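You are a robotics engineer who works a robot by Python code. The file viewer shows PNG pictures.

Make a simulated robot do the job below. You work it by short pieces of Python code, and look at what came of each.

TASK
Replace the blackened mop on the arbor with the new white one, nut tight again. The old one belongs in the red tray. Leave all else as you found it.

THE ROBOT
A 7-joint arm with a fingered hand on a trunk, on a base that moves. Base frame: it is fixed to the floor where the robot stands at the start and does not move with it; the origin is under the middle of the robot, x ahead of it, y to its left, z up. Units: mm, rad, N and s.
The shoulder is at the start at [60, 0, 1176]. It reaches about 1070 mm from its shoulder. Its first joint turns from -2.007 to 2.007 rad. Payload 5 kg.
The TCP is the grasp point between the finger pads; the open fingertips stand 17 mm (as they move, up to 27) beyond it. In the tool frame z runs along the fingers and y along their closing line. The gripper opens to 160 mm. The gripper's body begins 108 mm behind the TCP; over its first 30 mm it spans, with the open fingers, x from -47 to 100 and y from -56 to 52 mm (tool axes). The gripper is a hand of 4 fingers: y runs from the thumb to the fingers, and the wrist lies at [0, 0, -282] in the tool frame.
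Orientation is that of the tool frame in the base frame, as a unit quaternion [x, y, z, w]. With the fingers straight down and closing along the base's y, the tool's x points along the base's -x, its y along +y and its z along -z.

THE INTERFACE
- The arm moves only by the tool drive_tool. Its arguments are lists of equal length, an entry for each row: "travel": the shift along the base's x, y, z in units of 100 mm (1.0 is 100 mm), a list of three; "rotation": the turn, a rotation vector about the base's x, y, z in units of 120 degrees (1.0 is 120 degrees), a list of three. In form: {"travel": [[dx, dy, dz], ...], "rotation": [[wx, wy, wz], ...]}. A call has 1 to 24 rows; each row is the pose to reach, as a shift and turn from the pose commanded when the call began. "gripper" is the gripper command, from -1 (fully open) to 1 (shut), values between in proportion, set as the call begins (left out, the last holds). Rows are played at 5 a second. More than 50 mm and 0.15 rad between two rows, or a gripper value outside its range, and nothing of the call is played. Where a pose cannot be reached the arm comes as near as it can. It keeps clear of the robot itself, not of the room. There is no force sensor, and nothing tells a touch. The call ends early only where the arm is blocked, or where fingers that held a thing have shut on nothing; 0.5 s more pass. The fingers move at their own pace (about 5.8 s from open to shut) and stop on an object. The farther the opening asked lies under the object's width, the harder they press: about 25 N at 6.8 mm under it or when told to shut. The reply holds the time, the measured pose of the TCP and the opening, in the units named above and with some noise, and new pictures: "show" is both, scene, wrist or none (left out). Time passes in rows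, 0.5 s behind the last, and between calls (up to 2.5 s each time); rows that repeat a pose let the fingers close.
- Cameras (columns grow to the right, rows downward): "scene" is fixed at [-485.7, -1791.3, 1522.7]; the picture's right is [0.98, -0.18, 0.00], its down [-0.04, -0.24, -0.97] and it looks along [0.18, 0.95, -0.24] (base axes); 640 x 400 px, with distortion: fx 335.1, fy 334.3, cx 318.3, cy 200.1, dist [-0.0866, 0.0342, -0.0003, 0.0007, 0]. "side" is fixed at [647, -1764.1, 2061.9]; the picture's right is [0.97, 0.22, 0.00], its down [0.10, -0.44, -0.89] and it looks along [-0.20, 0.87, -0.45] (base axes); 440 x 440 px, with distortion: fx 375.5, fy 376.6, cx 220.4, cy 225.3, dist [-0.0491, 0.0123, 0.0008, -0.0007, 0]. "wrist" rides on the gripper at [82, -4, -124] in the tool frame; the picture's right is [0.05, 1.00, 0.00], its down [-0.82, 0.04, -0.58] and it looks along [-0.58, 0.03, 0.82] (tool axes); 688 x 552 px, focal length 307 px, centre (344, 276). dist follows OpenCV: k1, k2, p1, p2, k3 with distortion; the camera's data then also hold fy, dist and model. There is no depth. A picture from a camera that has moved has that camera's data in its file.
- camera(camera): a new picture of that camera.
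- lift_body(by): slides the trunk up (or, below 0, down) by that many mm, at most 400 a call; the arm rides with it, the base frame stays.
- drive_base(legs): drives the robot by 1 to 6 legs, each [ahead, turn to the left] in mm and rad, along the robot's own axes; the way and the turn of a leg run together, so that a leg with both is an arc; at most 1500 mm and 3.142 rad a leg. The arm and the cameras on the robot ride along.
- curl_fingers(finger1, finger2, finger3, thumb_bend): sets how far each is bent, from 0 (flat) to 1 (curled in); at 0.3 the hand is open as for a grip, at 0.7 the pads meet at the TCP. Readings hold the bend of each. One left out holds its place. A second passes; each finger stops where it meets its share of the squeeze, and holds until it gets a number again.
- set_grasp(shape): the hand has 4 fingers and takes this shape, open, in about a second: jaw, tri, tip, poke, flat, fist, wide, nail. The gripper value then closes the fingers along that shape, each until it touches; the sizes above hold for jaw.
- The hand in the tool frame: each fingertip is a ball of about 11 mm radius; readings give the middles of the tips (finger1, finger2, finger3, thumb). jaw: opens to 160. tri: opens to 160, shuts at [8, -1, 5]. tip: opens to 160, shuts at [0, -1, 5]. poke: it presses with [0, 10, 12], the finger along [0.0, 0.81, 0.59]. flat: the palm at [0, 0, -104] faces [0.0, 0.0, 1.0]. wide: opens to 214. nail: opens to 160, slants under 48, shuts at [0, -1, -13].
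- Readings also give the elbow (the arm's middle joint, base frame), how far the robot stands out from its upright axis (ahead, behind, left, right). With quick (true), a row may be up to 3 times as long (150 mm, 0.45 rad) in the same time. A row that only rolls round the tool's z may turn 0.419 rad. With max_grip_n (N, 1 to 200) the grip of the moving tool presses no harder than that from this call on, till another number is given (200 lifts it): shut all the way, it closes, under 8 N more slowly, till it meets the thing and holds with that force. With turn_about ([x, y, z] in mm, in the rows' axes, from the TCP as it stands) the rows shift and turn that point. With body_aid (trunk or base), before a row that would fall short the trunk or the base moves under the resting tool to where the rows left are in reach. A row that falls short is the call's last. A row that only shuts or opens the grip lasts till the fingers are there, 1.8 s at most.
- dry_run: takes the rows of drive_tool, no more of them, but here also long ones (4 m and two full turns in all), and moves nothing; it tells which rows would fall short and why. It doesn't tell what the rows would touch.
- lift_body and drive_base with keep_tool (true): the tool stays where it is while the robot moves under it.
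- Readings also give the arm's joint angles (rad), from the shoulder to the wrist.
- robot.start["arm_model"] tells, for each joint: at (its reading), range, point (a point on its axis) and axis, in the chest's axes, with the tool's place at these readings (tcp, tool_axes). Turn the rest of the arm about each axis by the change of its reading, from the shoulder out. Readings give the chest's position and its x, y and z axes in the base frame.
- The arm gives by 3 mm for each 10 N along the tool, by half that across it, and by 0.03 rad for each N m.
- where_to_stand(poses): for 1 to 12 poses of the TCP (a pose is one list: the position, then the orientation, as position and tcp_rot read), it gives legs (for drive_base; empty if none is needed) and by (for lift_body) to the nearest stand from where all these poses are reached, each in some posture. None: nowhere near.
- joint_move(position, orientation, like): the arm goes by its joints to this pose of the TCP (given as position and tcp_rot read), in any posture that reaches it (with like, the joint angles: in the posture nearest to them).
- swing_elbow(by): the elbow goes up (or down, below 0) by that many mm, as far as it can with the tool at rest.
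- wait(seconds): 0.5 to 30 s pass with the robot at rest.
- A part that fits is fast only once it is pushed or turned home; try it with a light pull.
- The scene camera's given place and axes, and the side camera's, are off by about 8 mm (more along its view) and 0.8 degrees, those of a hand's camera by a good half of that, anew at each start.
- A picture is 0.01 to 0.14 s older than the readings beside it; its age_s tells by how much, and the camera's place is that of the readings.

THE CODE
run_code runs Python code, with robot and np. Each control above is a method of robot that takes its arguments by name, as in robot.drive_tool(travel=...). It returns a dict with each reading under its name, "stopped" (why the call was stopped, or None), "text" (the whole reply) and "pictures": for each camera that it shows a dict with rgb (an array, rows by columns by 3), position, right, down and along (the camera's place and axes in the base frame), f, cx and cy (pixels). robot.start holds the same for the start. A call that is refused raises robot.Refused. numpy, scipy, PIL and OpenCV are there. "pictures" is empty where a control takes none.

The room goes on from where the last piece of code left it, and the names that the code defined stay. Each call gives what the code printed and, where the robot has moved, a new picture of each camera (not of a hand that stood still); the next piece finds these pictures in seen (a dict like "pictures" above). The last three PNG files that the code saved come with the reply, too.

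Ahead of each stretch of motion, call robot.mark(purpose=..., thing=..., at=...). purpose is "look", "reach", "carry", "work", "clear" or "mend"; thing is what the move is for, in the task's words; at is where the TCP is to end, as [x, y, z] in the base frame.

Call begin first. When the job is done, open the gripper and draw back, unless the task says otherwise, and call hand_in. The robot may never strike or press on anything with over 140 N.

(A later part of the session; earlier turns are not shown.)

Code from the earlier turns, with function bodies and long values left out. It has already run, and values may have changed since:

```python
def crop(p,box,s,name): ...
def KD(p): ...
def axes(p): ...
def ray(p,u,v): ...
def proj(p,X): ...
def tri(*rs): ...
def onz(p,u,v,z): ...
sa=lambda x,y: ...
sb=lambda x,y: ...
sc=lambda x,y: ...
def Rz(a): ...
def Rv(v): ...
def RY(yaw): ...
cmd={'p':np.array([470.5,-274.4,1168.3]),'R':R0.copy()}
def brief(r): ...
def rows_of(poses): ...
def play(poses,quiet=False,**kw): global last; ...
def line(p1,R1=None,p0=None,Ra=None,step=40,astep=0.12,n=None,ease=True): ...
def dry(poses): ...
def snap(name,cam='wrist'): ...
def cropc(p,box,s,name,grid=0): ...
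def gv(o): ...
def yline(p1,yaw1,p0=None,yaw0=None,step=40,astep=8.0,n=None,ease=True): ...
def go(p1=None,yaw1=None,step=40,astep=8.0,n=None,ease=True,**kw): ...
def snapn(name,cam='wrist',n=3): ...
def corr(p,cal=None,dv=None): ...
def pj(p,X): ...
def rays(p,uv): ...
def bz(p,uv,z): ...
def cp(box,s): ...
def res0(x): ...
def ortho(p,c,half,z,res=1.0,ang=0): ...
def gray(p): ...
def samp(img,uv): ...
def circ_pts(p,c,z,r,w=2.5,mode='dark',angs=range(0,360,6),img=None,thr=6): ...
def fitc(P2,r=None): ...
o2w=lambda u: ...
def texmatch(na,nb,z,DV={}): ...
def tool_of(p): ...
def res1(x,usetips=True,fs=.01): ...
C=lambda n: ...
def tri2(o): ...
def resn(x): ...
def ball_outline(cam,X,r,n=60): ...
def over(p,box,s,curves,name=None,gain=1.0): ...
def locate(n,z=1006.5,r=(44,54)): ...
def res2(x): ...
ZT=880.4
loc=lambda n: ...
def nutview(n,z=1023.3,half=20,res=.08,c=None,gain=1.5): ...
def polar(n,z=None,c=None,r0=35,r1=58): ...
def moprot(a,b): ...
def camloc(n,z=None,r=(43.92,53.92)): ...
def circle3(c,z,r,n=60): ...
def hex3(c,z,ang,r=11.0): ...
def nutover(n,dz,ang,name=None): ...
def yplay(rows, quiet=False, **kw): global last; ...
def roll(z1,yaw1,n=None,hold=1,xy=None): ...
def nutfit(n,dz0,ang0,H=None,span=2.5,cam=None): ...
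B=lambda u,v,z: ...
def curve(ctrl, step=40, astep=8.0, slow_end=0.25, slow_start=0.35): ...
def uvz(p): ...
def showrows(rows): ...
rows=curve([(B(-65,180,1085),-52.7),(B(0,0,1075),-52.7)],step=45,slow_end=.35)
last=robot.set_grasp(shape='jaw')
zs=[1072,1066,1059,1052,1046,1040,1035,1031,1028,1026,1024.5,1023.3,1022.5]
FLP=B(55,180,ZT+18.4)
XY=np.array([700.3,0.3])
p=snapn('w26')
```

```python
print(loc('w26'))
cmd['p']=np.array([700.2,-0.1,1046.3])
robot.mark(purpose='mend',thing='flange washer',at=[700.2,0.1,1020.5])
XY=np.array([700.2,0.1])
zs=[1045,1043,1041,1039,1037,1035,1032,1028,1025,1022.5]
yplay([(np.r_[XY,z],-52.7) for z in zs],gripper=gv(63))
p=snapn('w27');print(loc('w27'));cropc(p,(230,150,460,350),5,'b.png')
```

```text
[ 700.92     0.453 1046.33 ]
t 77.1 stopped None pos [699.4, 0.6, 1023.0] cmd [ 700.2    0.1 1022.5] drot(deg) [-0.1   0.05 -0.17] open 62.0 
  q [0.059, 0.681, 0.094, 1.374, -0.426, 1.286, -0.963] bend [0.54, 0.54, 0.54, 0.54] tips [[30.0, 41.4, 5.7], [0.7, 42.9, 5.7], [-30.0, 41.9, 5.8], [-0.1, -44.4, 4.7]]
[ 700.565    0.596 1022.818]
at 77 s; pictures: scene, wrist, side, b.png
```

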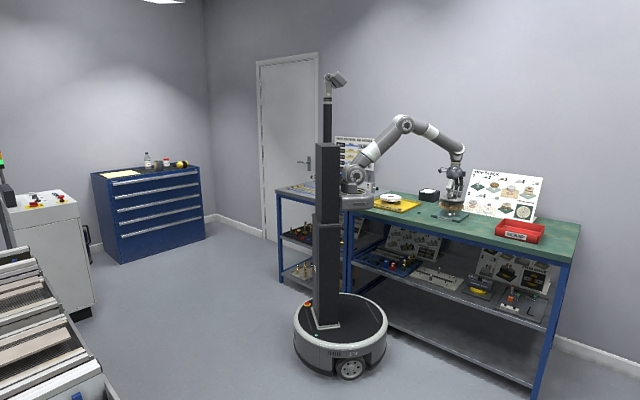

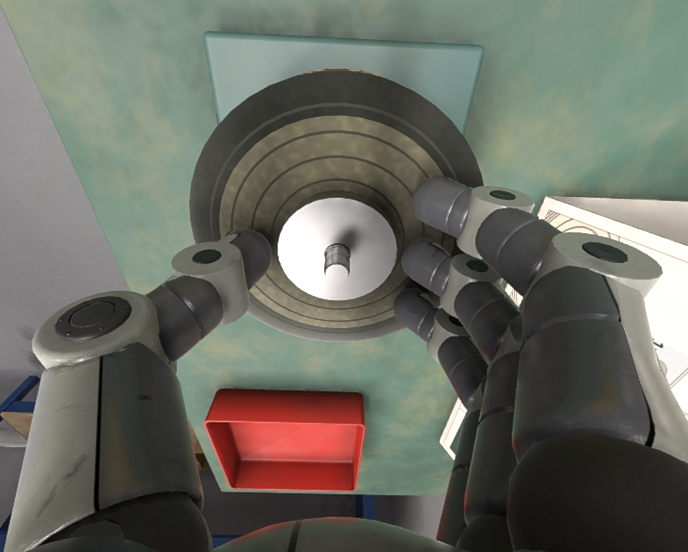

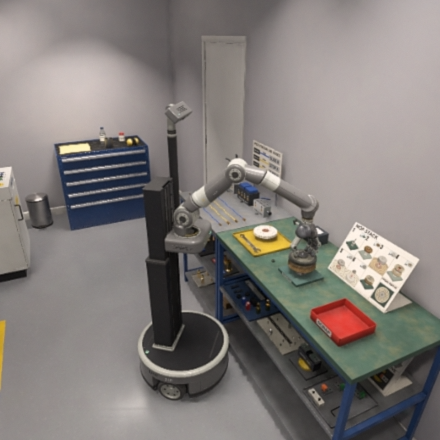

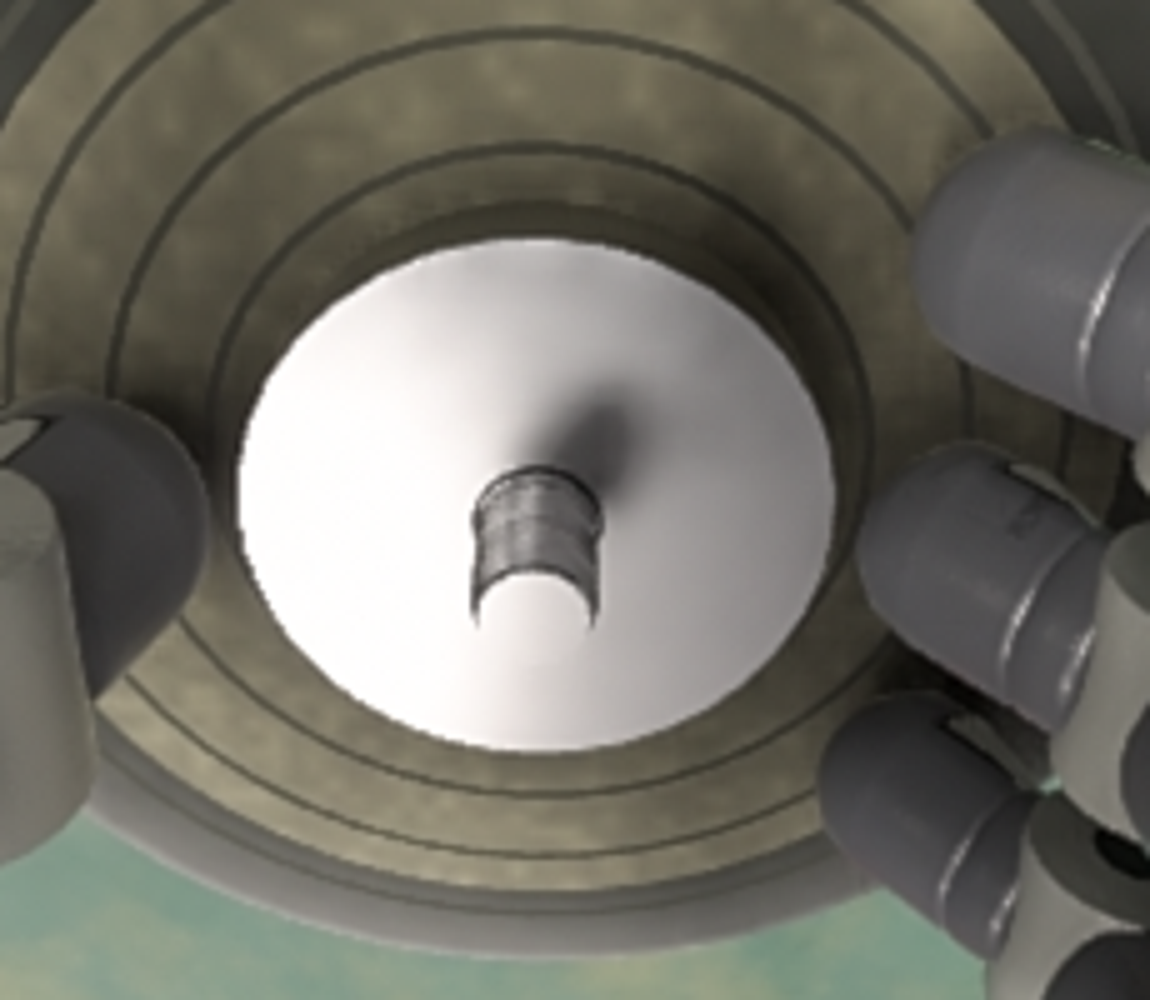

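```python
yplay([(np.r_[XY,z],-52.7) for z in (1020.5,1019.0)],gripper=gv(60))
p=snapn('w28');print(loc('w28'));cropc(p,(230,150,460,350),5,'b.png')
```

```text
t 77.9 stopped None pos [701.1, 0.3, 1021.5] cmd [ 700.2    0.1 1019. ] drot(deg) [ 0.1  -0.31 -0.12] open 58.9 
  q [0.061, 0.679, 0.096, 1.377, -0.421, 1.276, -0.96] bend [0.55, 0.55, 0.55, 0.55] tips [[30.4, 40.0, 5.9], [0.0, 41.0, 6.3], [-30.2, 39.8, 6.2], [-0.1, -42.0, 3.9]]
[ 701.503    1.363 1022.477]
at 78 s; pictures: scene, wrist, side, b.png
```

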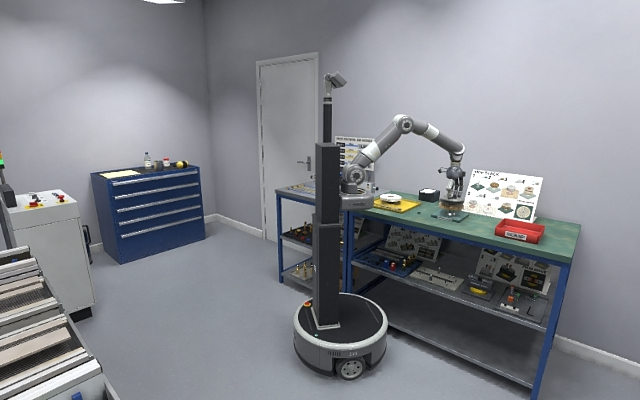

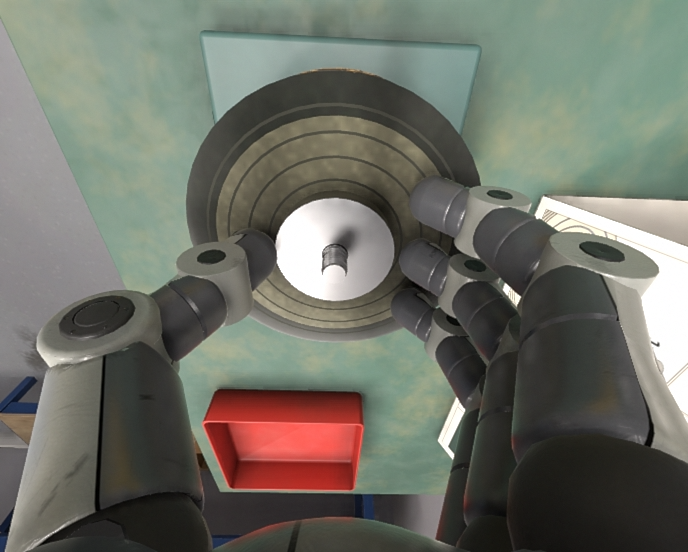

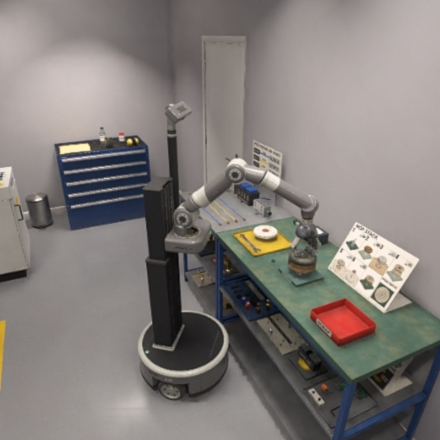

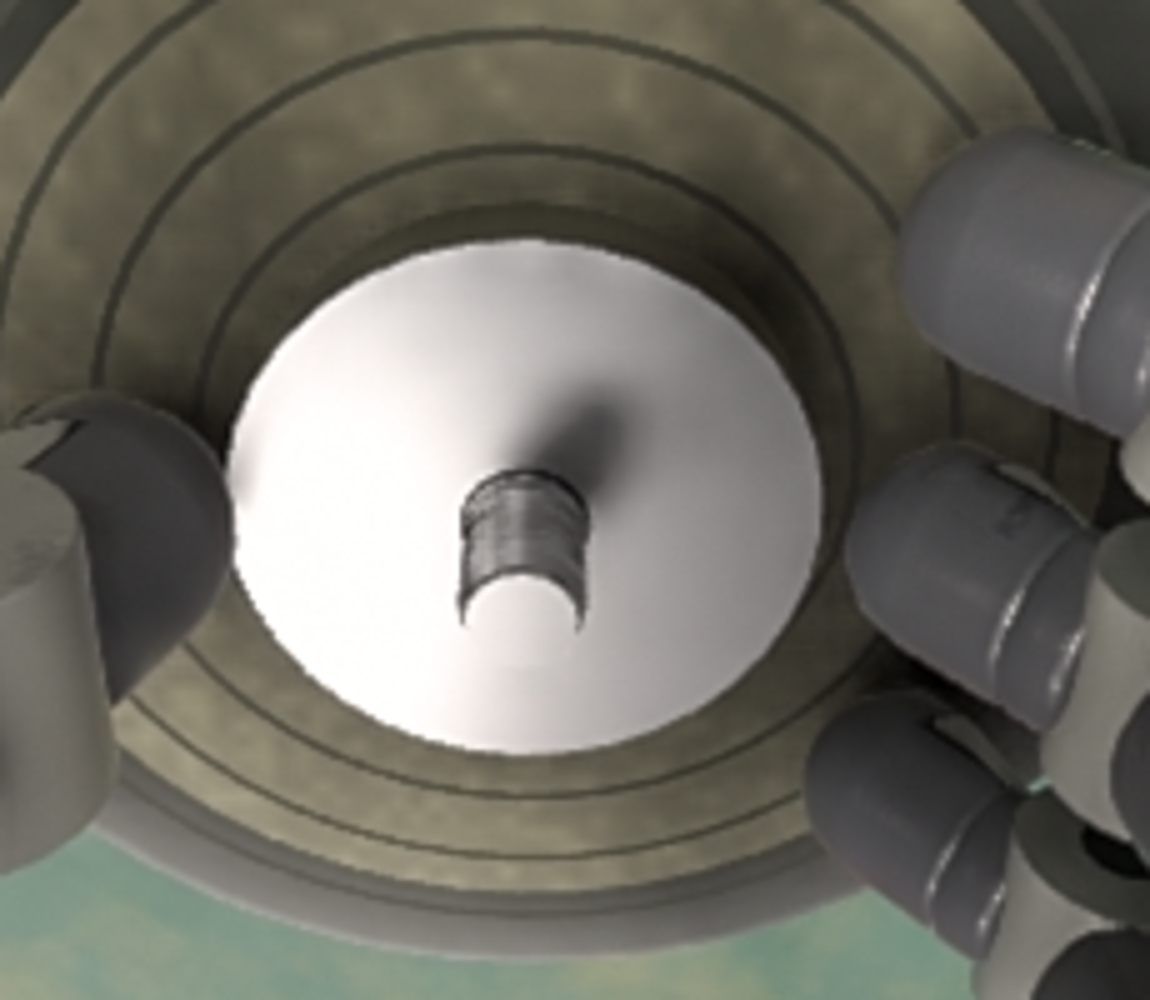

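```python
XY=np.array([700.2,0.0])
yplay([(np.r_[XY,1021.3],-52.7)]*3,gripper=gv(22),max_grip_n=14)
p=snapn('w29');print(loc('w29'));cropc(p,(230,150,460,350),5,'b.png')
```

```text
t 79.0 stopped None pos [700.0, -0.1, 1022.4] cmd [ 700.2    0.  1021.3] drot(deg) [-0.05 -0.1  -0.28] open 42.8 
  q [0.061, 0.679, 0.094, 1.379, -0.422, 1.281, -0.962] bend [0.63, 0.57, 0.63, 0.59] tips [[29.8, 26.0, 5.2], [-0.3, 37.0, 7.2], [-29.6, 26.1, 4.2], [0.6, -34.8, 4.1]]
[ 699.83    -0.084 1022.89 ]
at 79 s; pictures: scene, wrist, side, b.png
```

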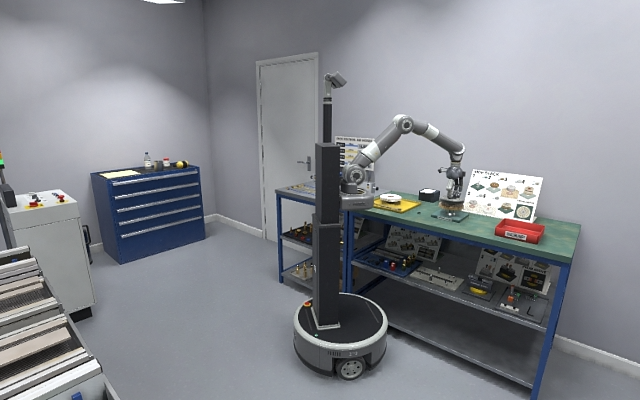

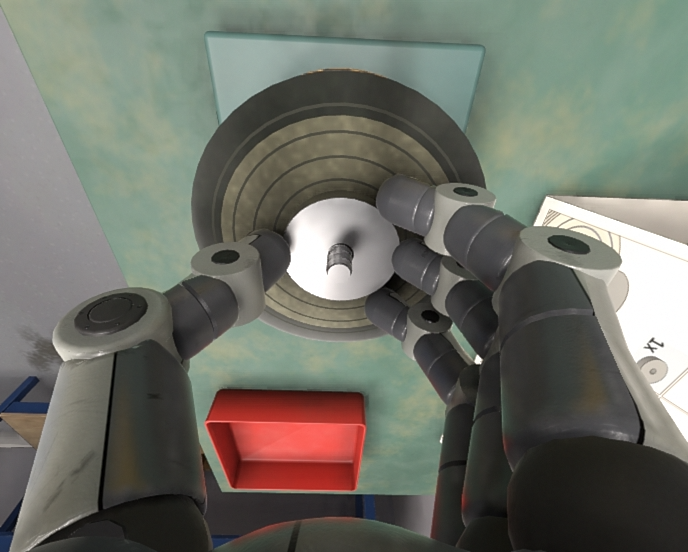

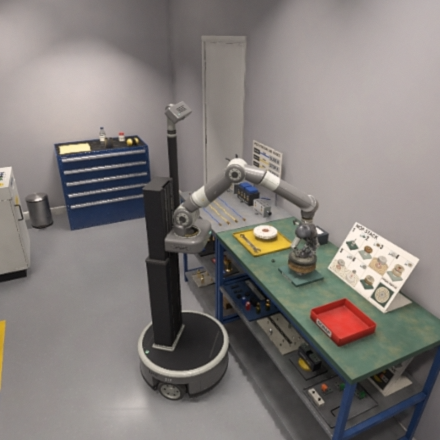

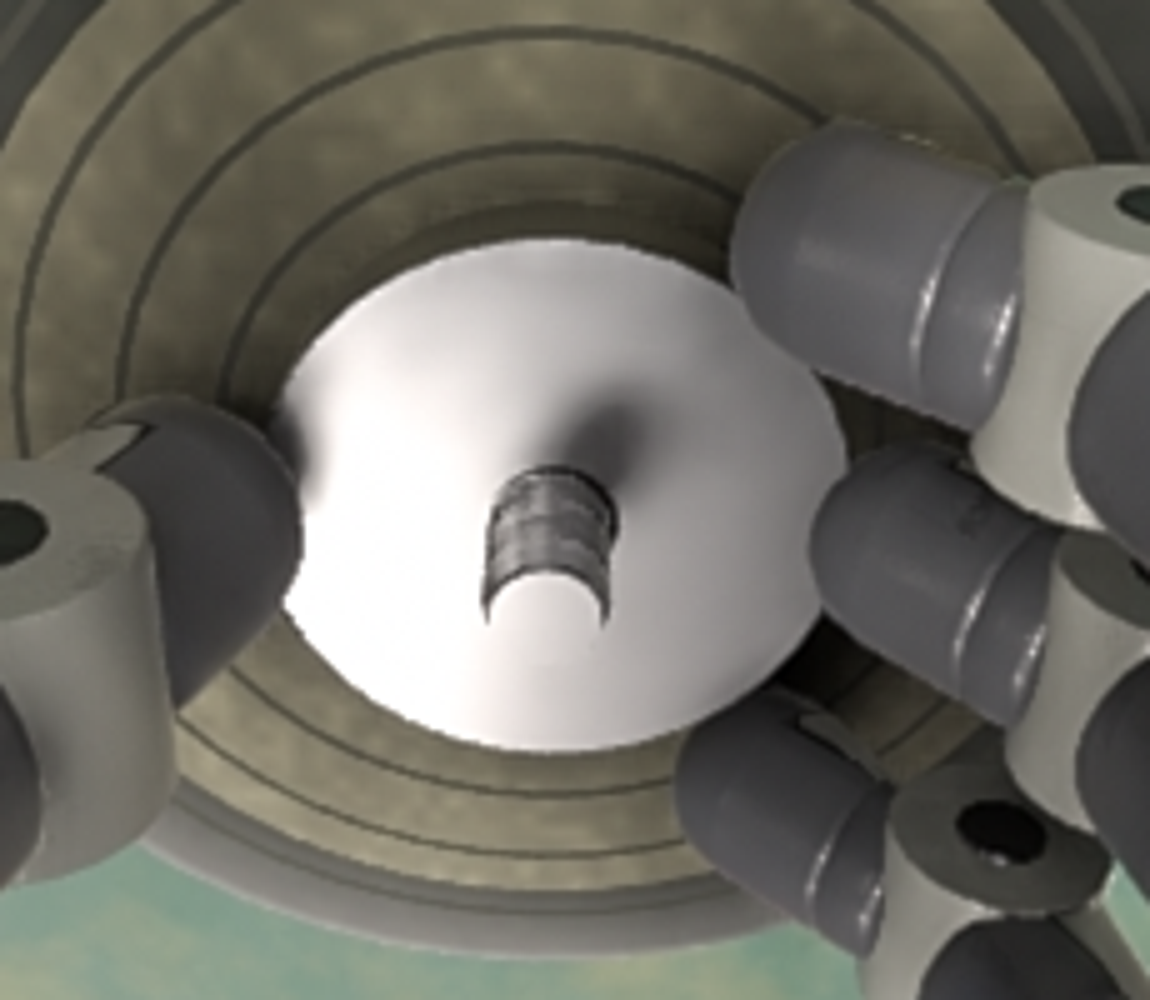

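```python
XY=np.array([699.2,-0.6])
robot.mark(purpose='carry',thing='flange washer',at=FLP.round(1).tolist())
yplay([(np.r_[XY,z],-52.7) for z in (1021.5,1022.0,1023,1024.5,1026.5)],gripper=gv(14),max_grip_n=14)
p=snapn('w30');print(loc('w30'));cropc(p,(230,150,460,350),5,'b.png')
```

```text
t 80.5 stopped None pos [698.5, 0.2, 1027.2] cmd [ 699.2   -0.6 1026.5] drot(deg) [-0.1   0.05 -0.28] open 40.0 
  q [0.061, 0.674, 0.094, 1.374, -0.428, 1.293, -0.965] bend [0.62, 0.58, 0.62, 0.6] tips [[30.1, 28.5, 5.8], [0.2, 33.3, 7.7], [-29.9, 28.2, 6.0], [0.2, -33.4, 4.0]]
[ 700.013    0.806 1027.014]
at 80 s; pictures: scene, wrist, side, b.png
```

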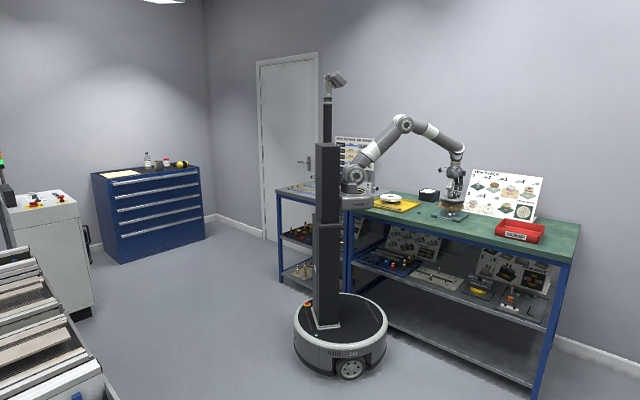

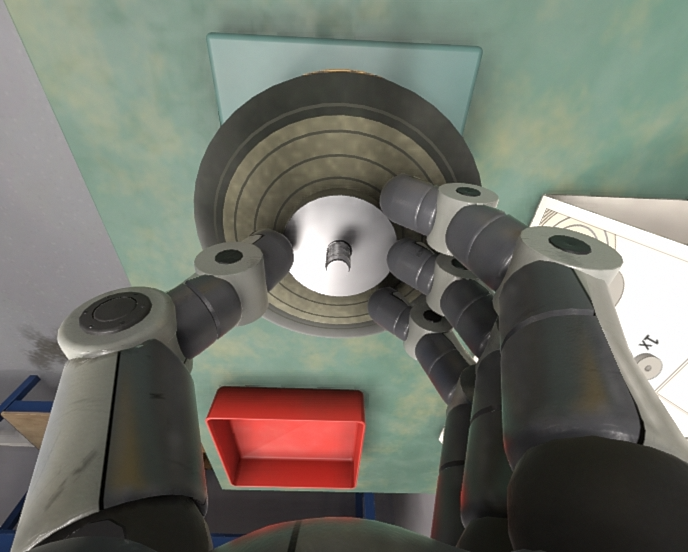

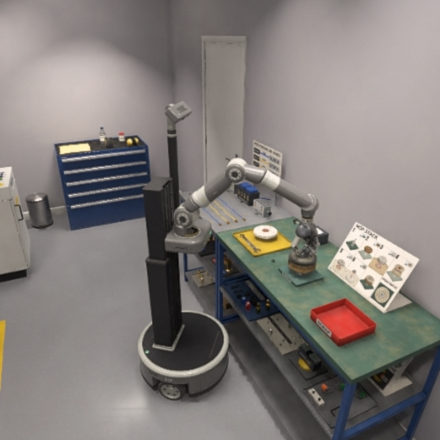

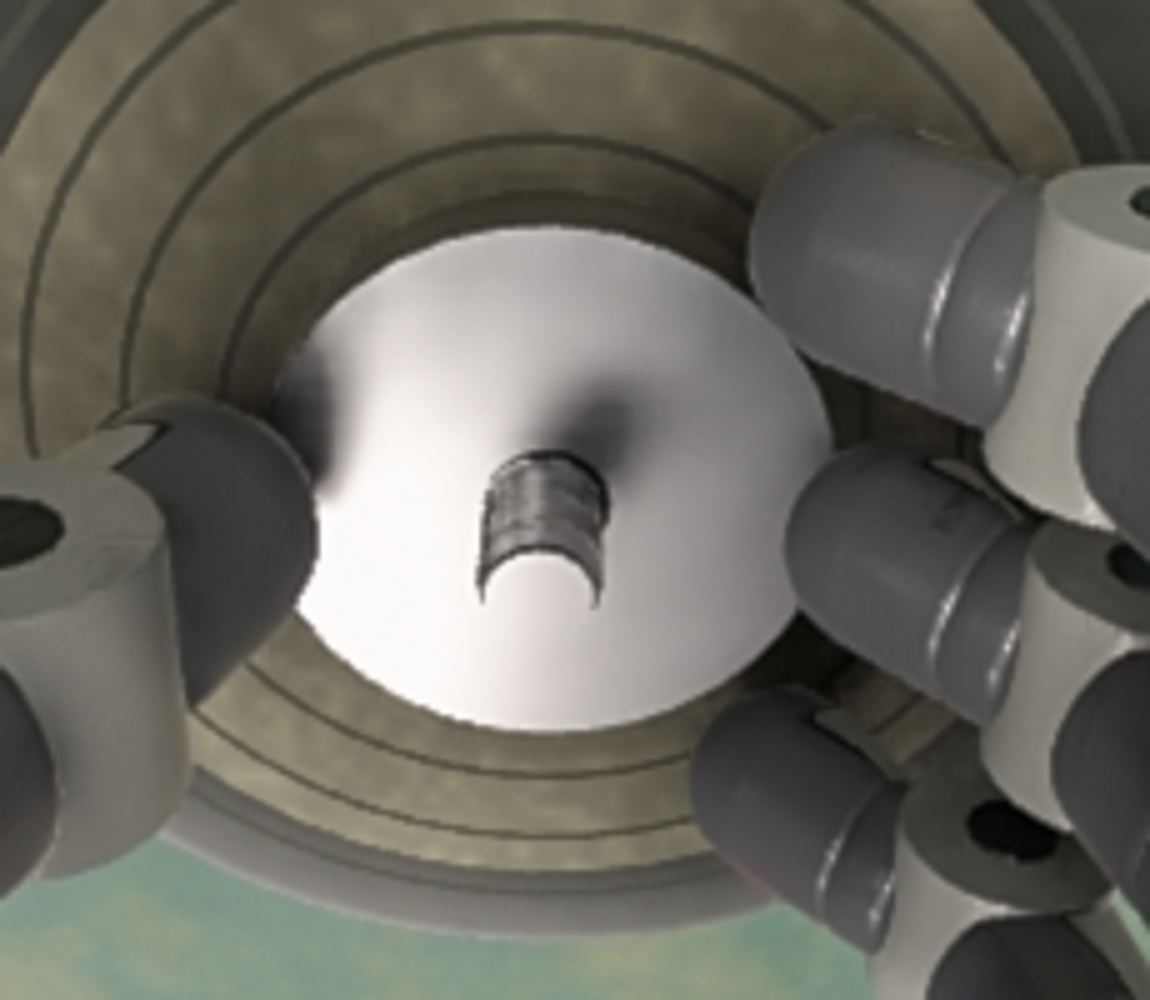

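```python
robot.mark(purpose='mend',thing='flange washer',at=[700.4,0.0,1021.6])
XY=np.array([700.4,0.0])
yplay([(np.r_[XY,z],-52.7) for z in (1028,1034,1042)],gripper=gv(70),max_grip_n=200,quiet=True)
last=robot.set_grasp(shape='tip')
zs=np.r_[np.linspace(1041,1024,12),1022.8,1022.0]
yplay([(np.r_[XY,z],-52.7) for z in zs],gripper=gv(61))
p=snapn('w31');print(loc('w31'))
yplay([(np.r_[XY,1021.4],-52.7)]*3,gripper=1.0)
p=snapn('w32');print(loc('w32'));cropc(p,(230,150,460,350),5,'b.png')
```

```text
t 87.2 stopped None pos [699.7, 1.6, 1023.1] cmd [ 700.4    0.  1022. ] drot(deg) [-0.1   0.05 -0.28] open 60.1 
  q [0.059, 0.682, 0.093, 1.372, -0.426, 1.288, -0.963] bend [0.01, 0.55, 0.01, 0.55] tips [[29.7, 125.2, -14.9], [-0.2, 40.3, 6.2], [-30.1, 124.4, -15.5], [0.6, -43.1, 3.9]]
[ 701.309    0.867 1022.795]
t 89.1 stopped None pos [700.8, 1.7, 1027.2] cmd [ 700.4    0.  1021.4] drot(deg) [-0.1  -0.21 -0.12] open 39.4 
  q [0.059, 0.677, 0.094, 1.367, -0.428, 1.293, -0.965] bend [0.18, 0.63, 0.22, 0.61] tips [[30.3, 105.0, -0.2], [-0.4, 26.2, 3.1], [-29.9, 100.8, 1.9], [-0.3, -27.3, 3.0]]
[ 702.078    1.596 1027.402]
at 89 s; pictures: scene, wrist, side, b.png
```

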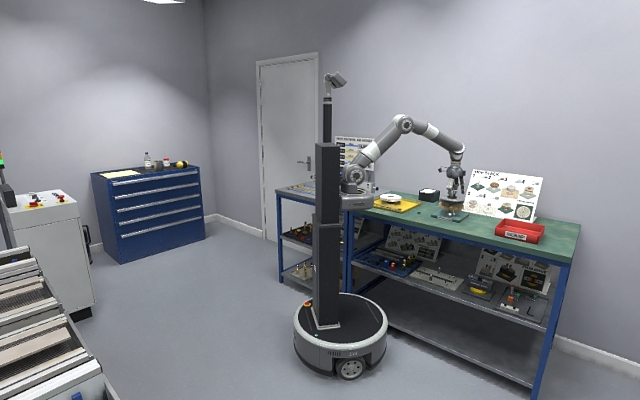

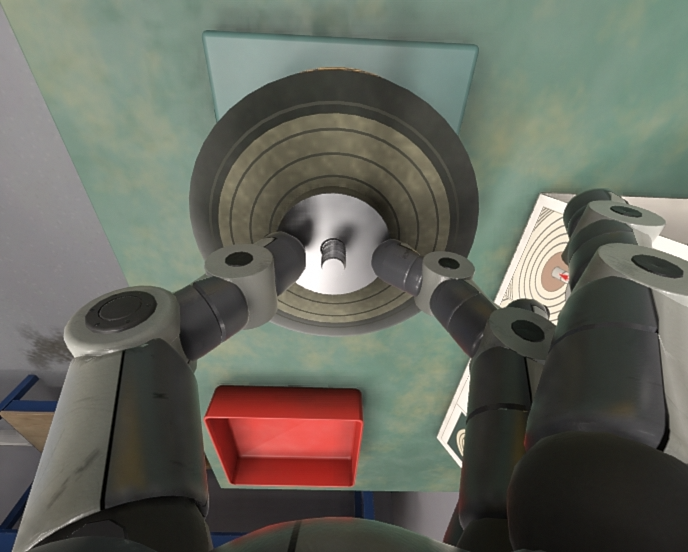

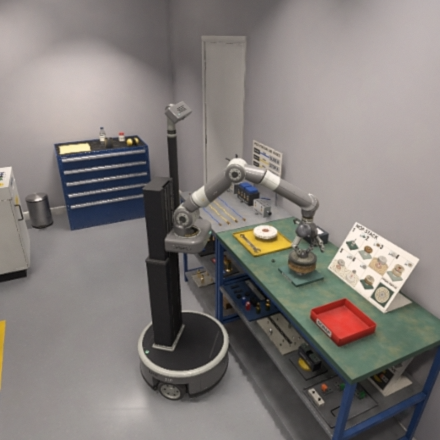

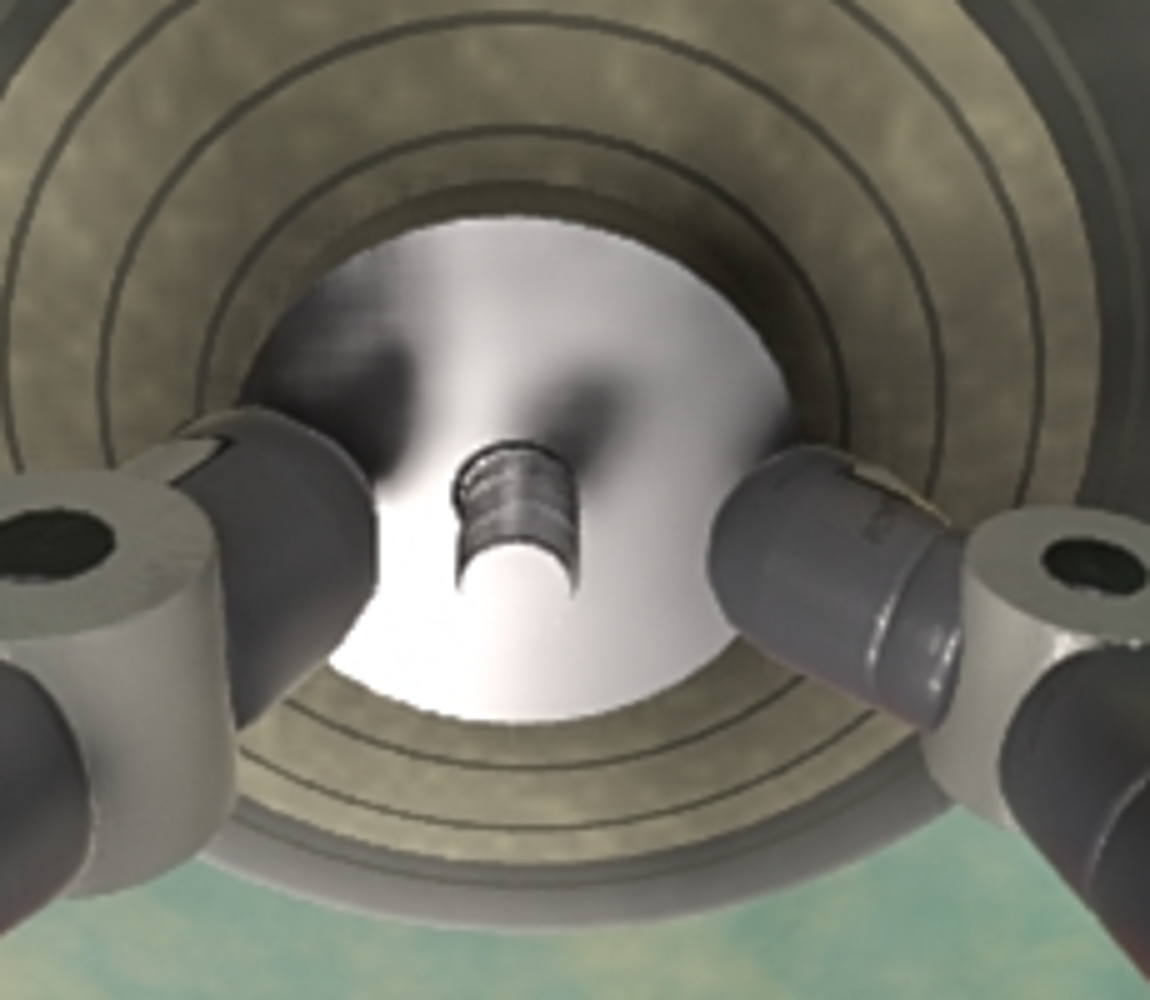

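```python
robot.mark(purpose='mend',thing='flange washer',at=[700.4,0.0,1012])
yplay([(np.r_[XY,z],-52.7) for z in (1028,1036,1043)],gripper=gv(70),quiet=True)
last=robot.set_grasp(shape='nail');brief(last)
zs=np.linspace(1042,1028,14)
yplay([(np.r_[XY,z],-52.7) for z in zs],gripper=gv(66))
p=snapn('w33');print(loc('w33'));cropc(p,(170,150,520,380),4,'b.png')
```

```text
t 91.1 stopped None pos [698.7, 0.6, 1042.6] cmd [ 700.4    0.  1043. ] drot(deg) [ 0.05  0.1  -0.28] open 160.1 
  q [0.059, 0.66, 0.093, 1.354, -0.44, 1.337, -0.983] bend [0.01, 0.3, 0.02, 0.3] tips [[29.4, 125.7, -15.1], [0.0, 89.6, 7.2], [-30.4, 124.1, -14.1], [0.6, -90.5, 5.0]]
t 96.2 stopped None pos [701.1, -0.6, 1028.1] cmd [ 700.4    0.  1028. ] drot(deg) [ 0.05  0.1  -0.28] open 65.9 
  q [0.059, 0.675, 0.093, 1.367, -0.429, 1.302, -0.969] bend [0.01, 0.54, 0.02, 0.5] tips [[29.4, 124.1, -13.2], [-0.4, 44.0, 2.0], [-29.8, 123.5, -12.6], [-0.3, -46.1, 0.4]]
[ 700.915    0.545 1028.52 ]
at 96 s; pictures: scene, wrist, side, b.png
```

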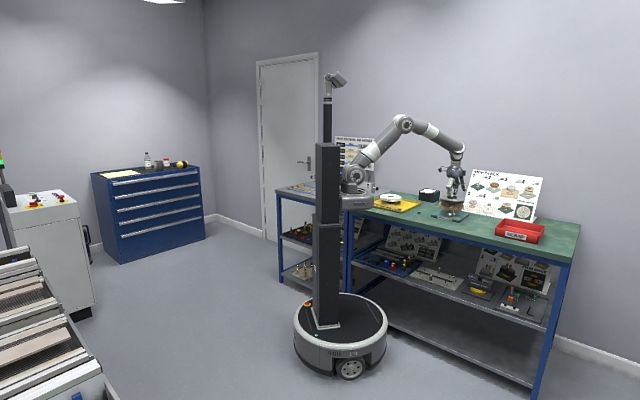

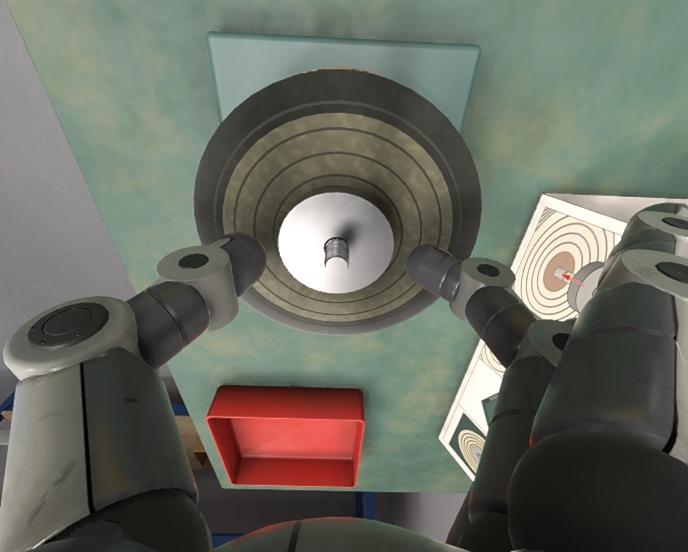

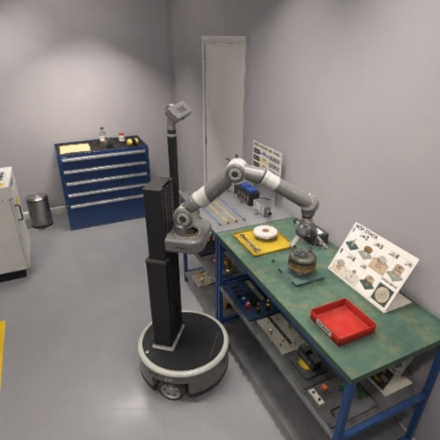

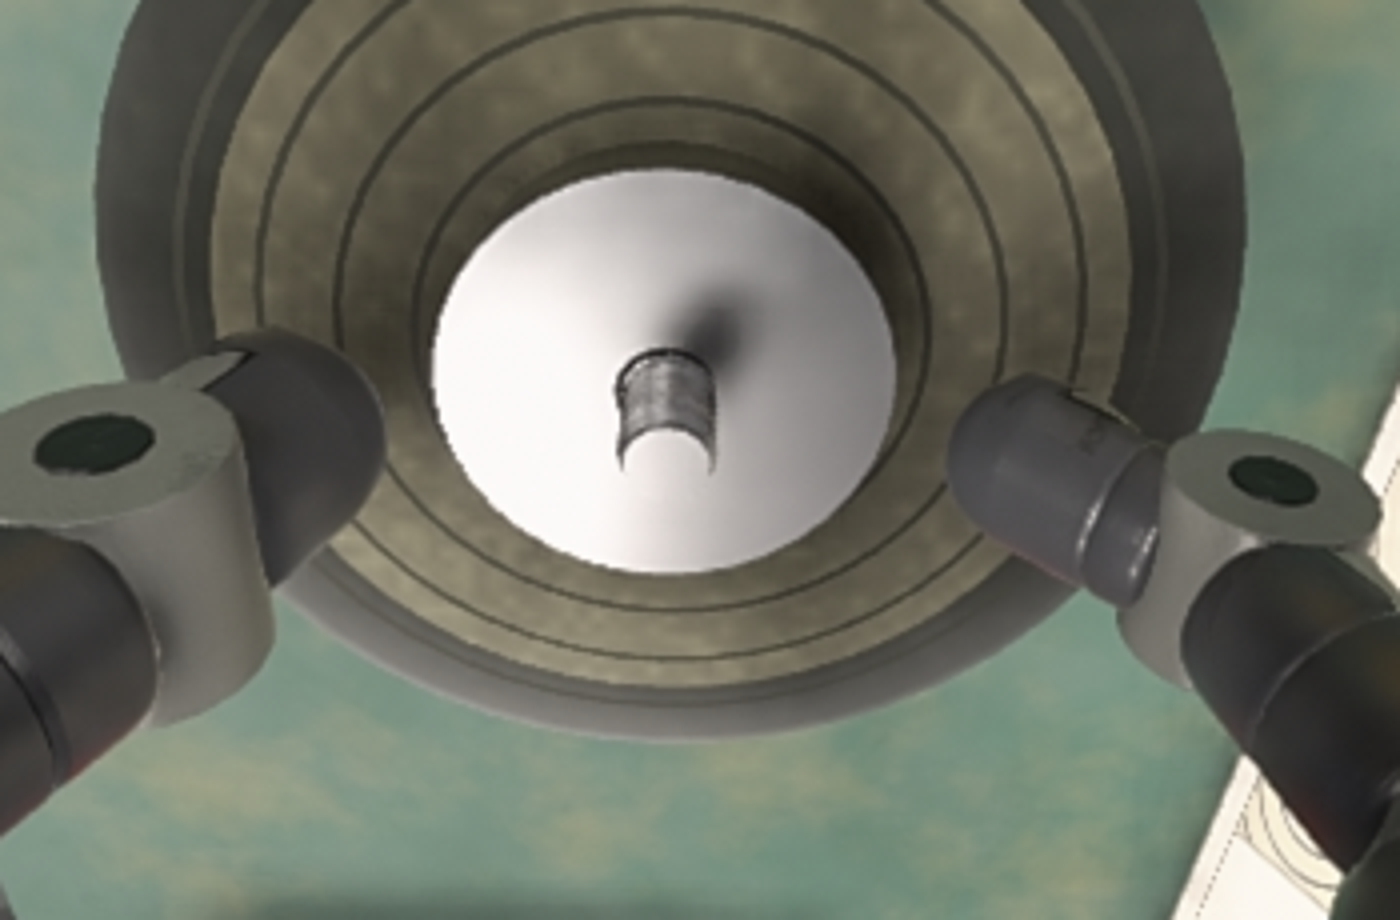

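```python
yplay([(np.r_[XY,z],-52.7) for z in (1024,1020,1017.5)],gripper=gv(60))
p=snapn('w34');print(loc('w34'))
tz=np.mean([last['fingertips'][1][2]-6.1,last['fingertips'][3][2]-4.1]);print('retract',tz)
zt=1022.6+tz
yplay([(np.r_[XY,z],-52.7) for z in ((1017.5+zt)/2,zt-1.0)])
p=snapn('w35');print(loc('w35'));cropc(p,(170,150,520,380),4,'b.png')
```

```text
t 97.3 stopped None pos [700.8, -0.5, 1017.9] cmd [ 700.4    0.  1017.5] drot(deg) [ 0.05  0.1  -0.28] open 61.0 
  q [0.059, 0.688, 0.093, 1.375, -0.424, 1.278, -0.958] bend [0.06, 0.6, 0.07, 0.5] tips [[29.8, 119.6, -10.0], [-0.3, 33.7, -2.3], [-29.6, 116.9, -8.4], [0.3, -37.9, -3.0]]
[ 701.353    0.864 1017.955]
retract -7.749999999999999
t 98.2 stopped None pos [700.3, 0.8, 1013.2] cmd [ 700.4    0.  1013.8] drot(deg) [-0.05  0.15 -0.28] open 58.4 
  q [0.059, 0.691, 0.094, 1.377, -0.422, 1.269, -0.955] bend [0.02, 0.57, 0.01, 0.42] tips [[30.1, 123.7, -13.6], [0.1, 41.4, -2.6], [-29.7, 124.5, -13.6], [-0.7, -43.5, -4.6]]
[ 701.399    1.058 1014.059]
at 98 s; pictures: scene, wrist, side, b.png
```

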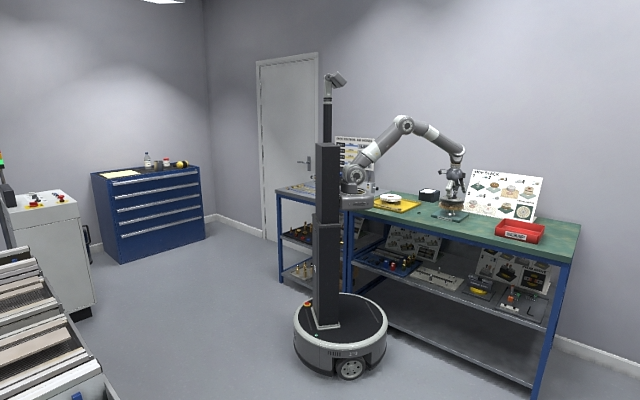

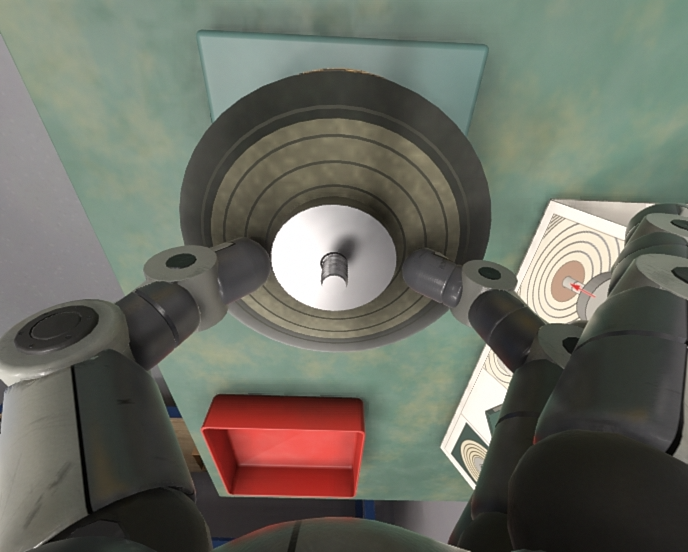

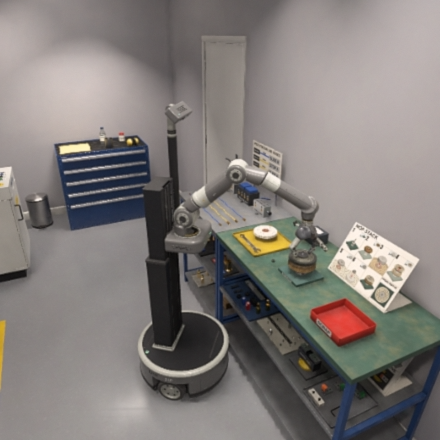

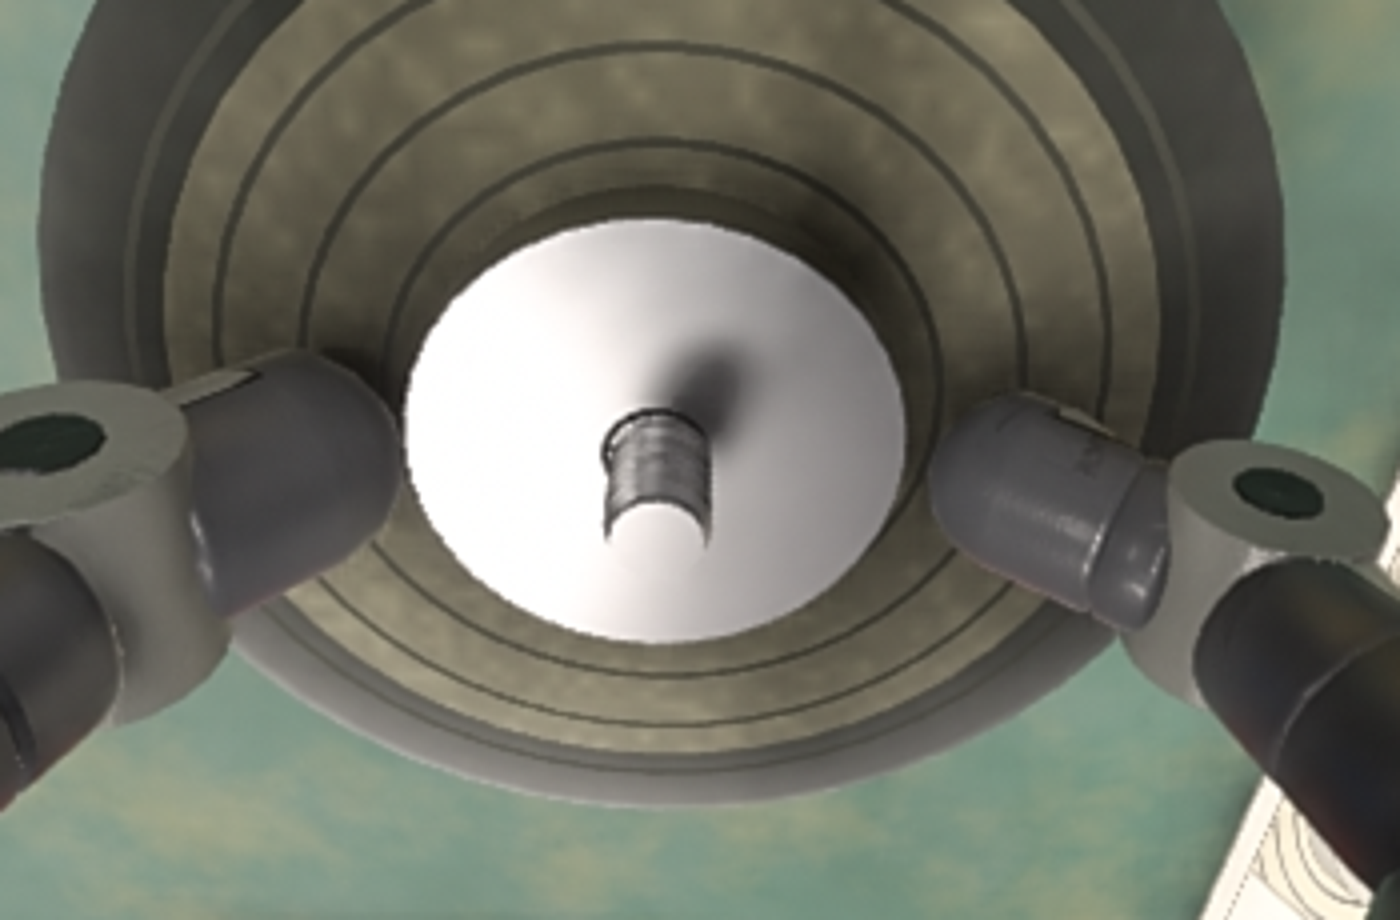

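```python
XY=np.array([699.9,-0.6])
yplay([(np.r_[XY,z],-52.7) for z in (1012.0,1010.5,1009.6,1009.6)],gripper=1.0,max_grip_n=5)
p=snapn('w36');print(loc('w36'));cropc(p,(170,150,520,380),4,'b.png')
```

```text
t 99.5 stopped None pos [699.7, 0.2, 1011.6] cmd [ 699.9   -0.6 1009.6] drot(deg) [ 0.05  0.1  -0.28] open 46.4 
  q [0.059, 0.695, 0.094, 1.382, -0.419, 1.258, -0.953] bend [0.07, 0.63, 0.06, 0.46] tips [[30.0, 118.8, -11.0], [-0.1, 31.3, -12.2], [-30.3, 120.2, -10.8], [0.3, -37.0, -13.6]]
[ 701.345    0.239 1010.664]
at 99 s; pictures: scene, wrist, side, b.png
```

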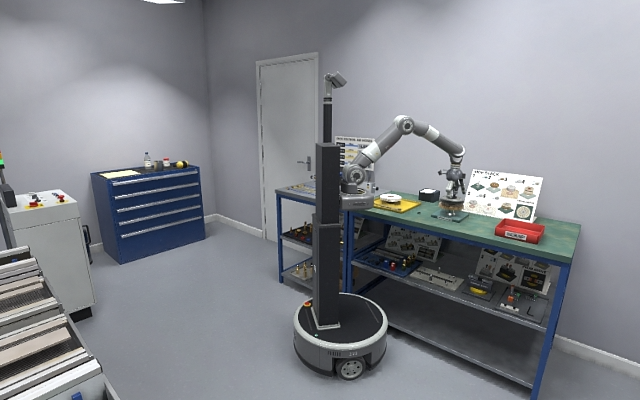

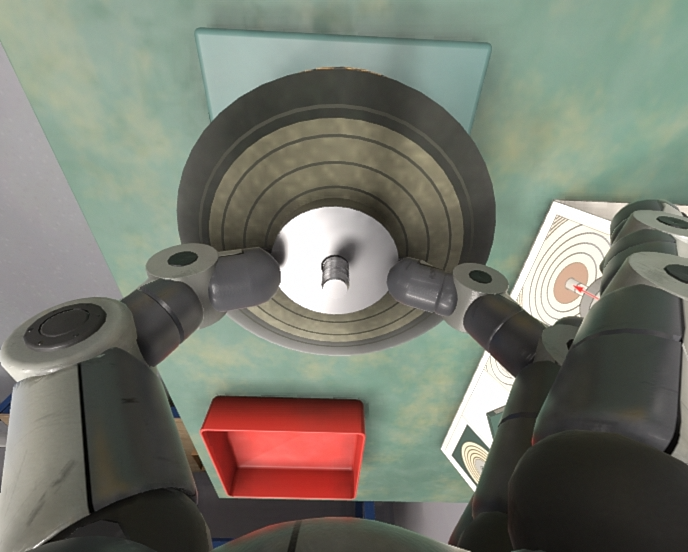

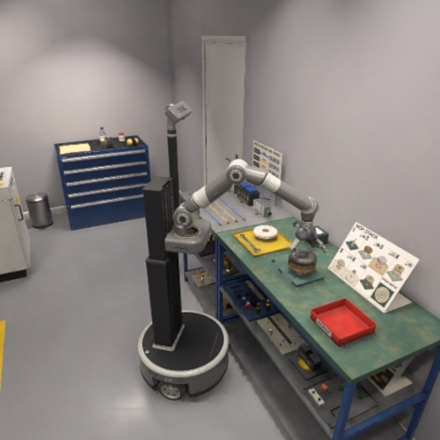

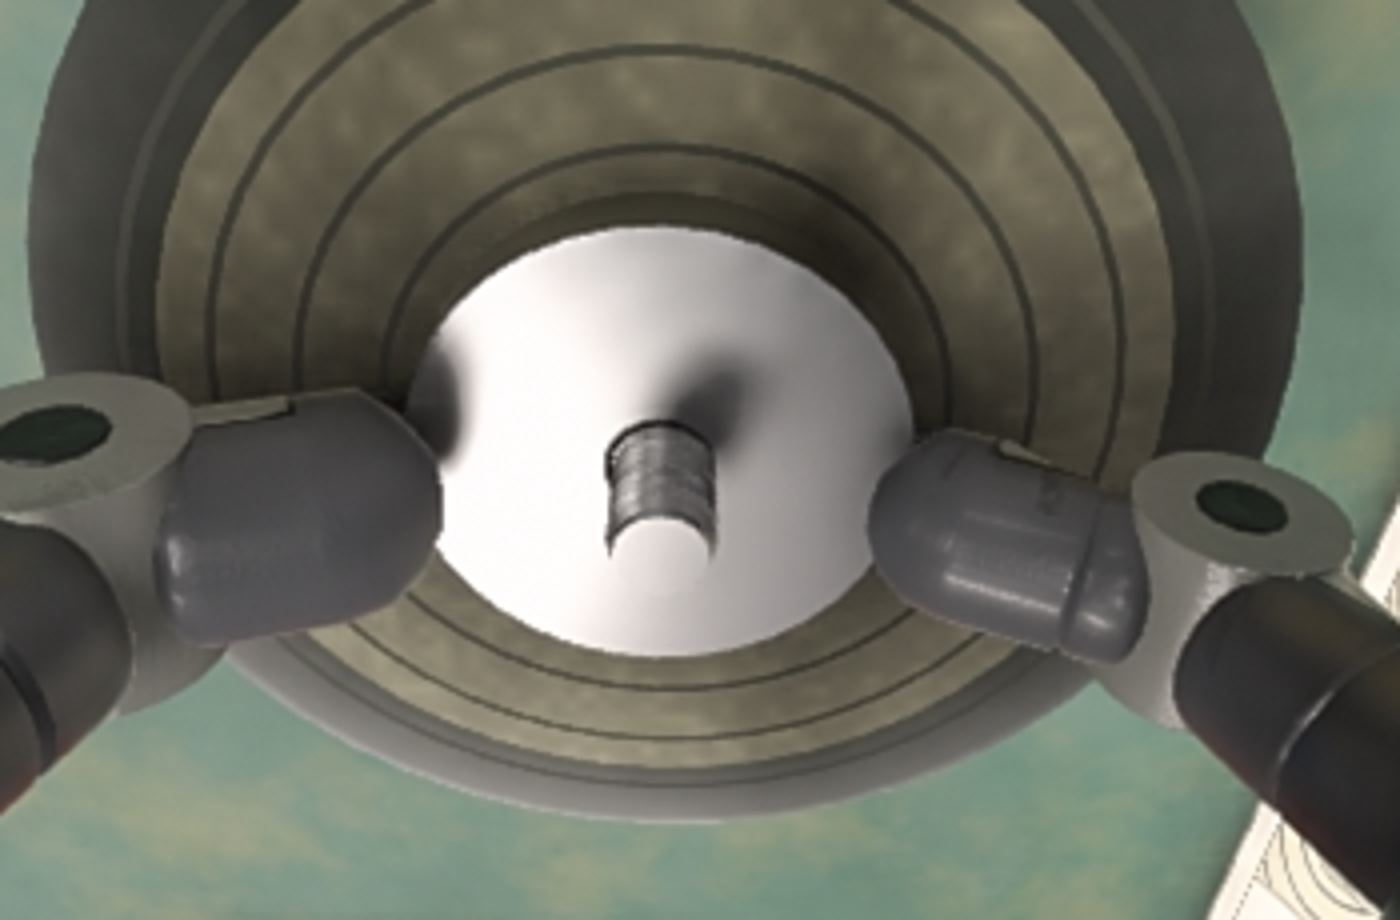

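```python
XY=np.array([700.3,-0.2])
yplay([(np.r_[XY,z],-52.7) for z in (1011.0,1011.0,1010.0,1009.0,1008.0,1007.0)],gripper=gv(53.5),max_grip_n=6)
p=snapn('w37');print(loc('w37'));cropc(p,(170,150,520,380),4,'b.png')
```

```text
t 101.2 stopped None pos [700.2, -0.5, 1006.9] cmd [ 700.3   -0.2 1007. ] drot(deg) [-0.05  0.15 -0.28] open 51.1 
  q [0.059, 0.698, 0.093, 1.384, -0.419, 1.255, -0.949] bend [0.07, 0.61, 0.06, 0.43] tips [[30.0, 118.8, -11.0], [0.3, 36.2, -10.3], [-30.3, 120.2, -10.8], [0.2, -38.8, -10.2]]
[ 701.123    0.244 1007.938]
at 101 s; pictures: scene, wrist, side, b.png
```

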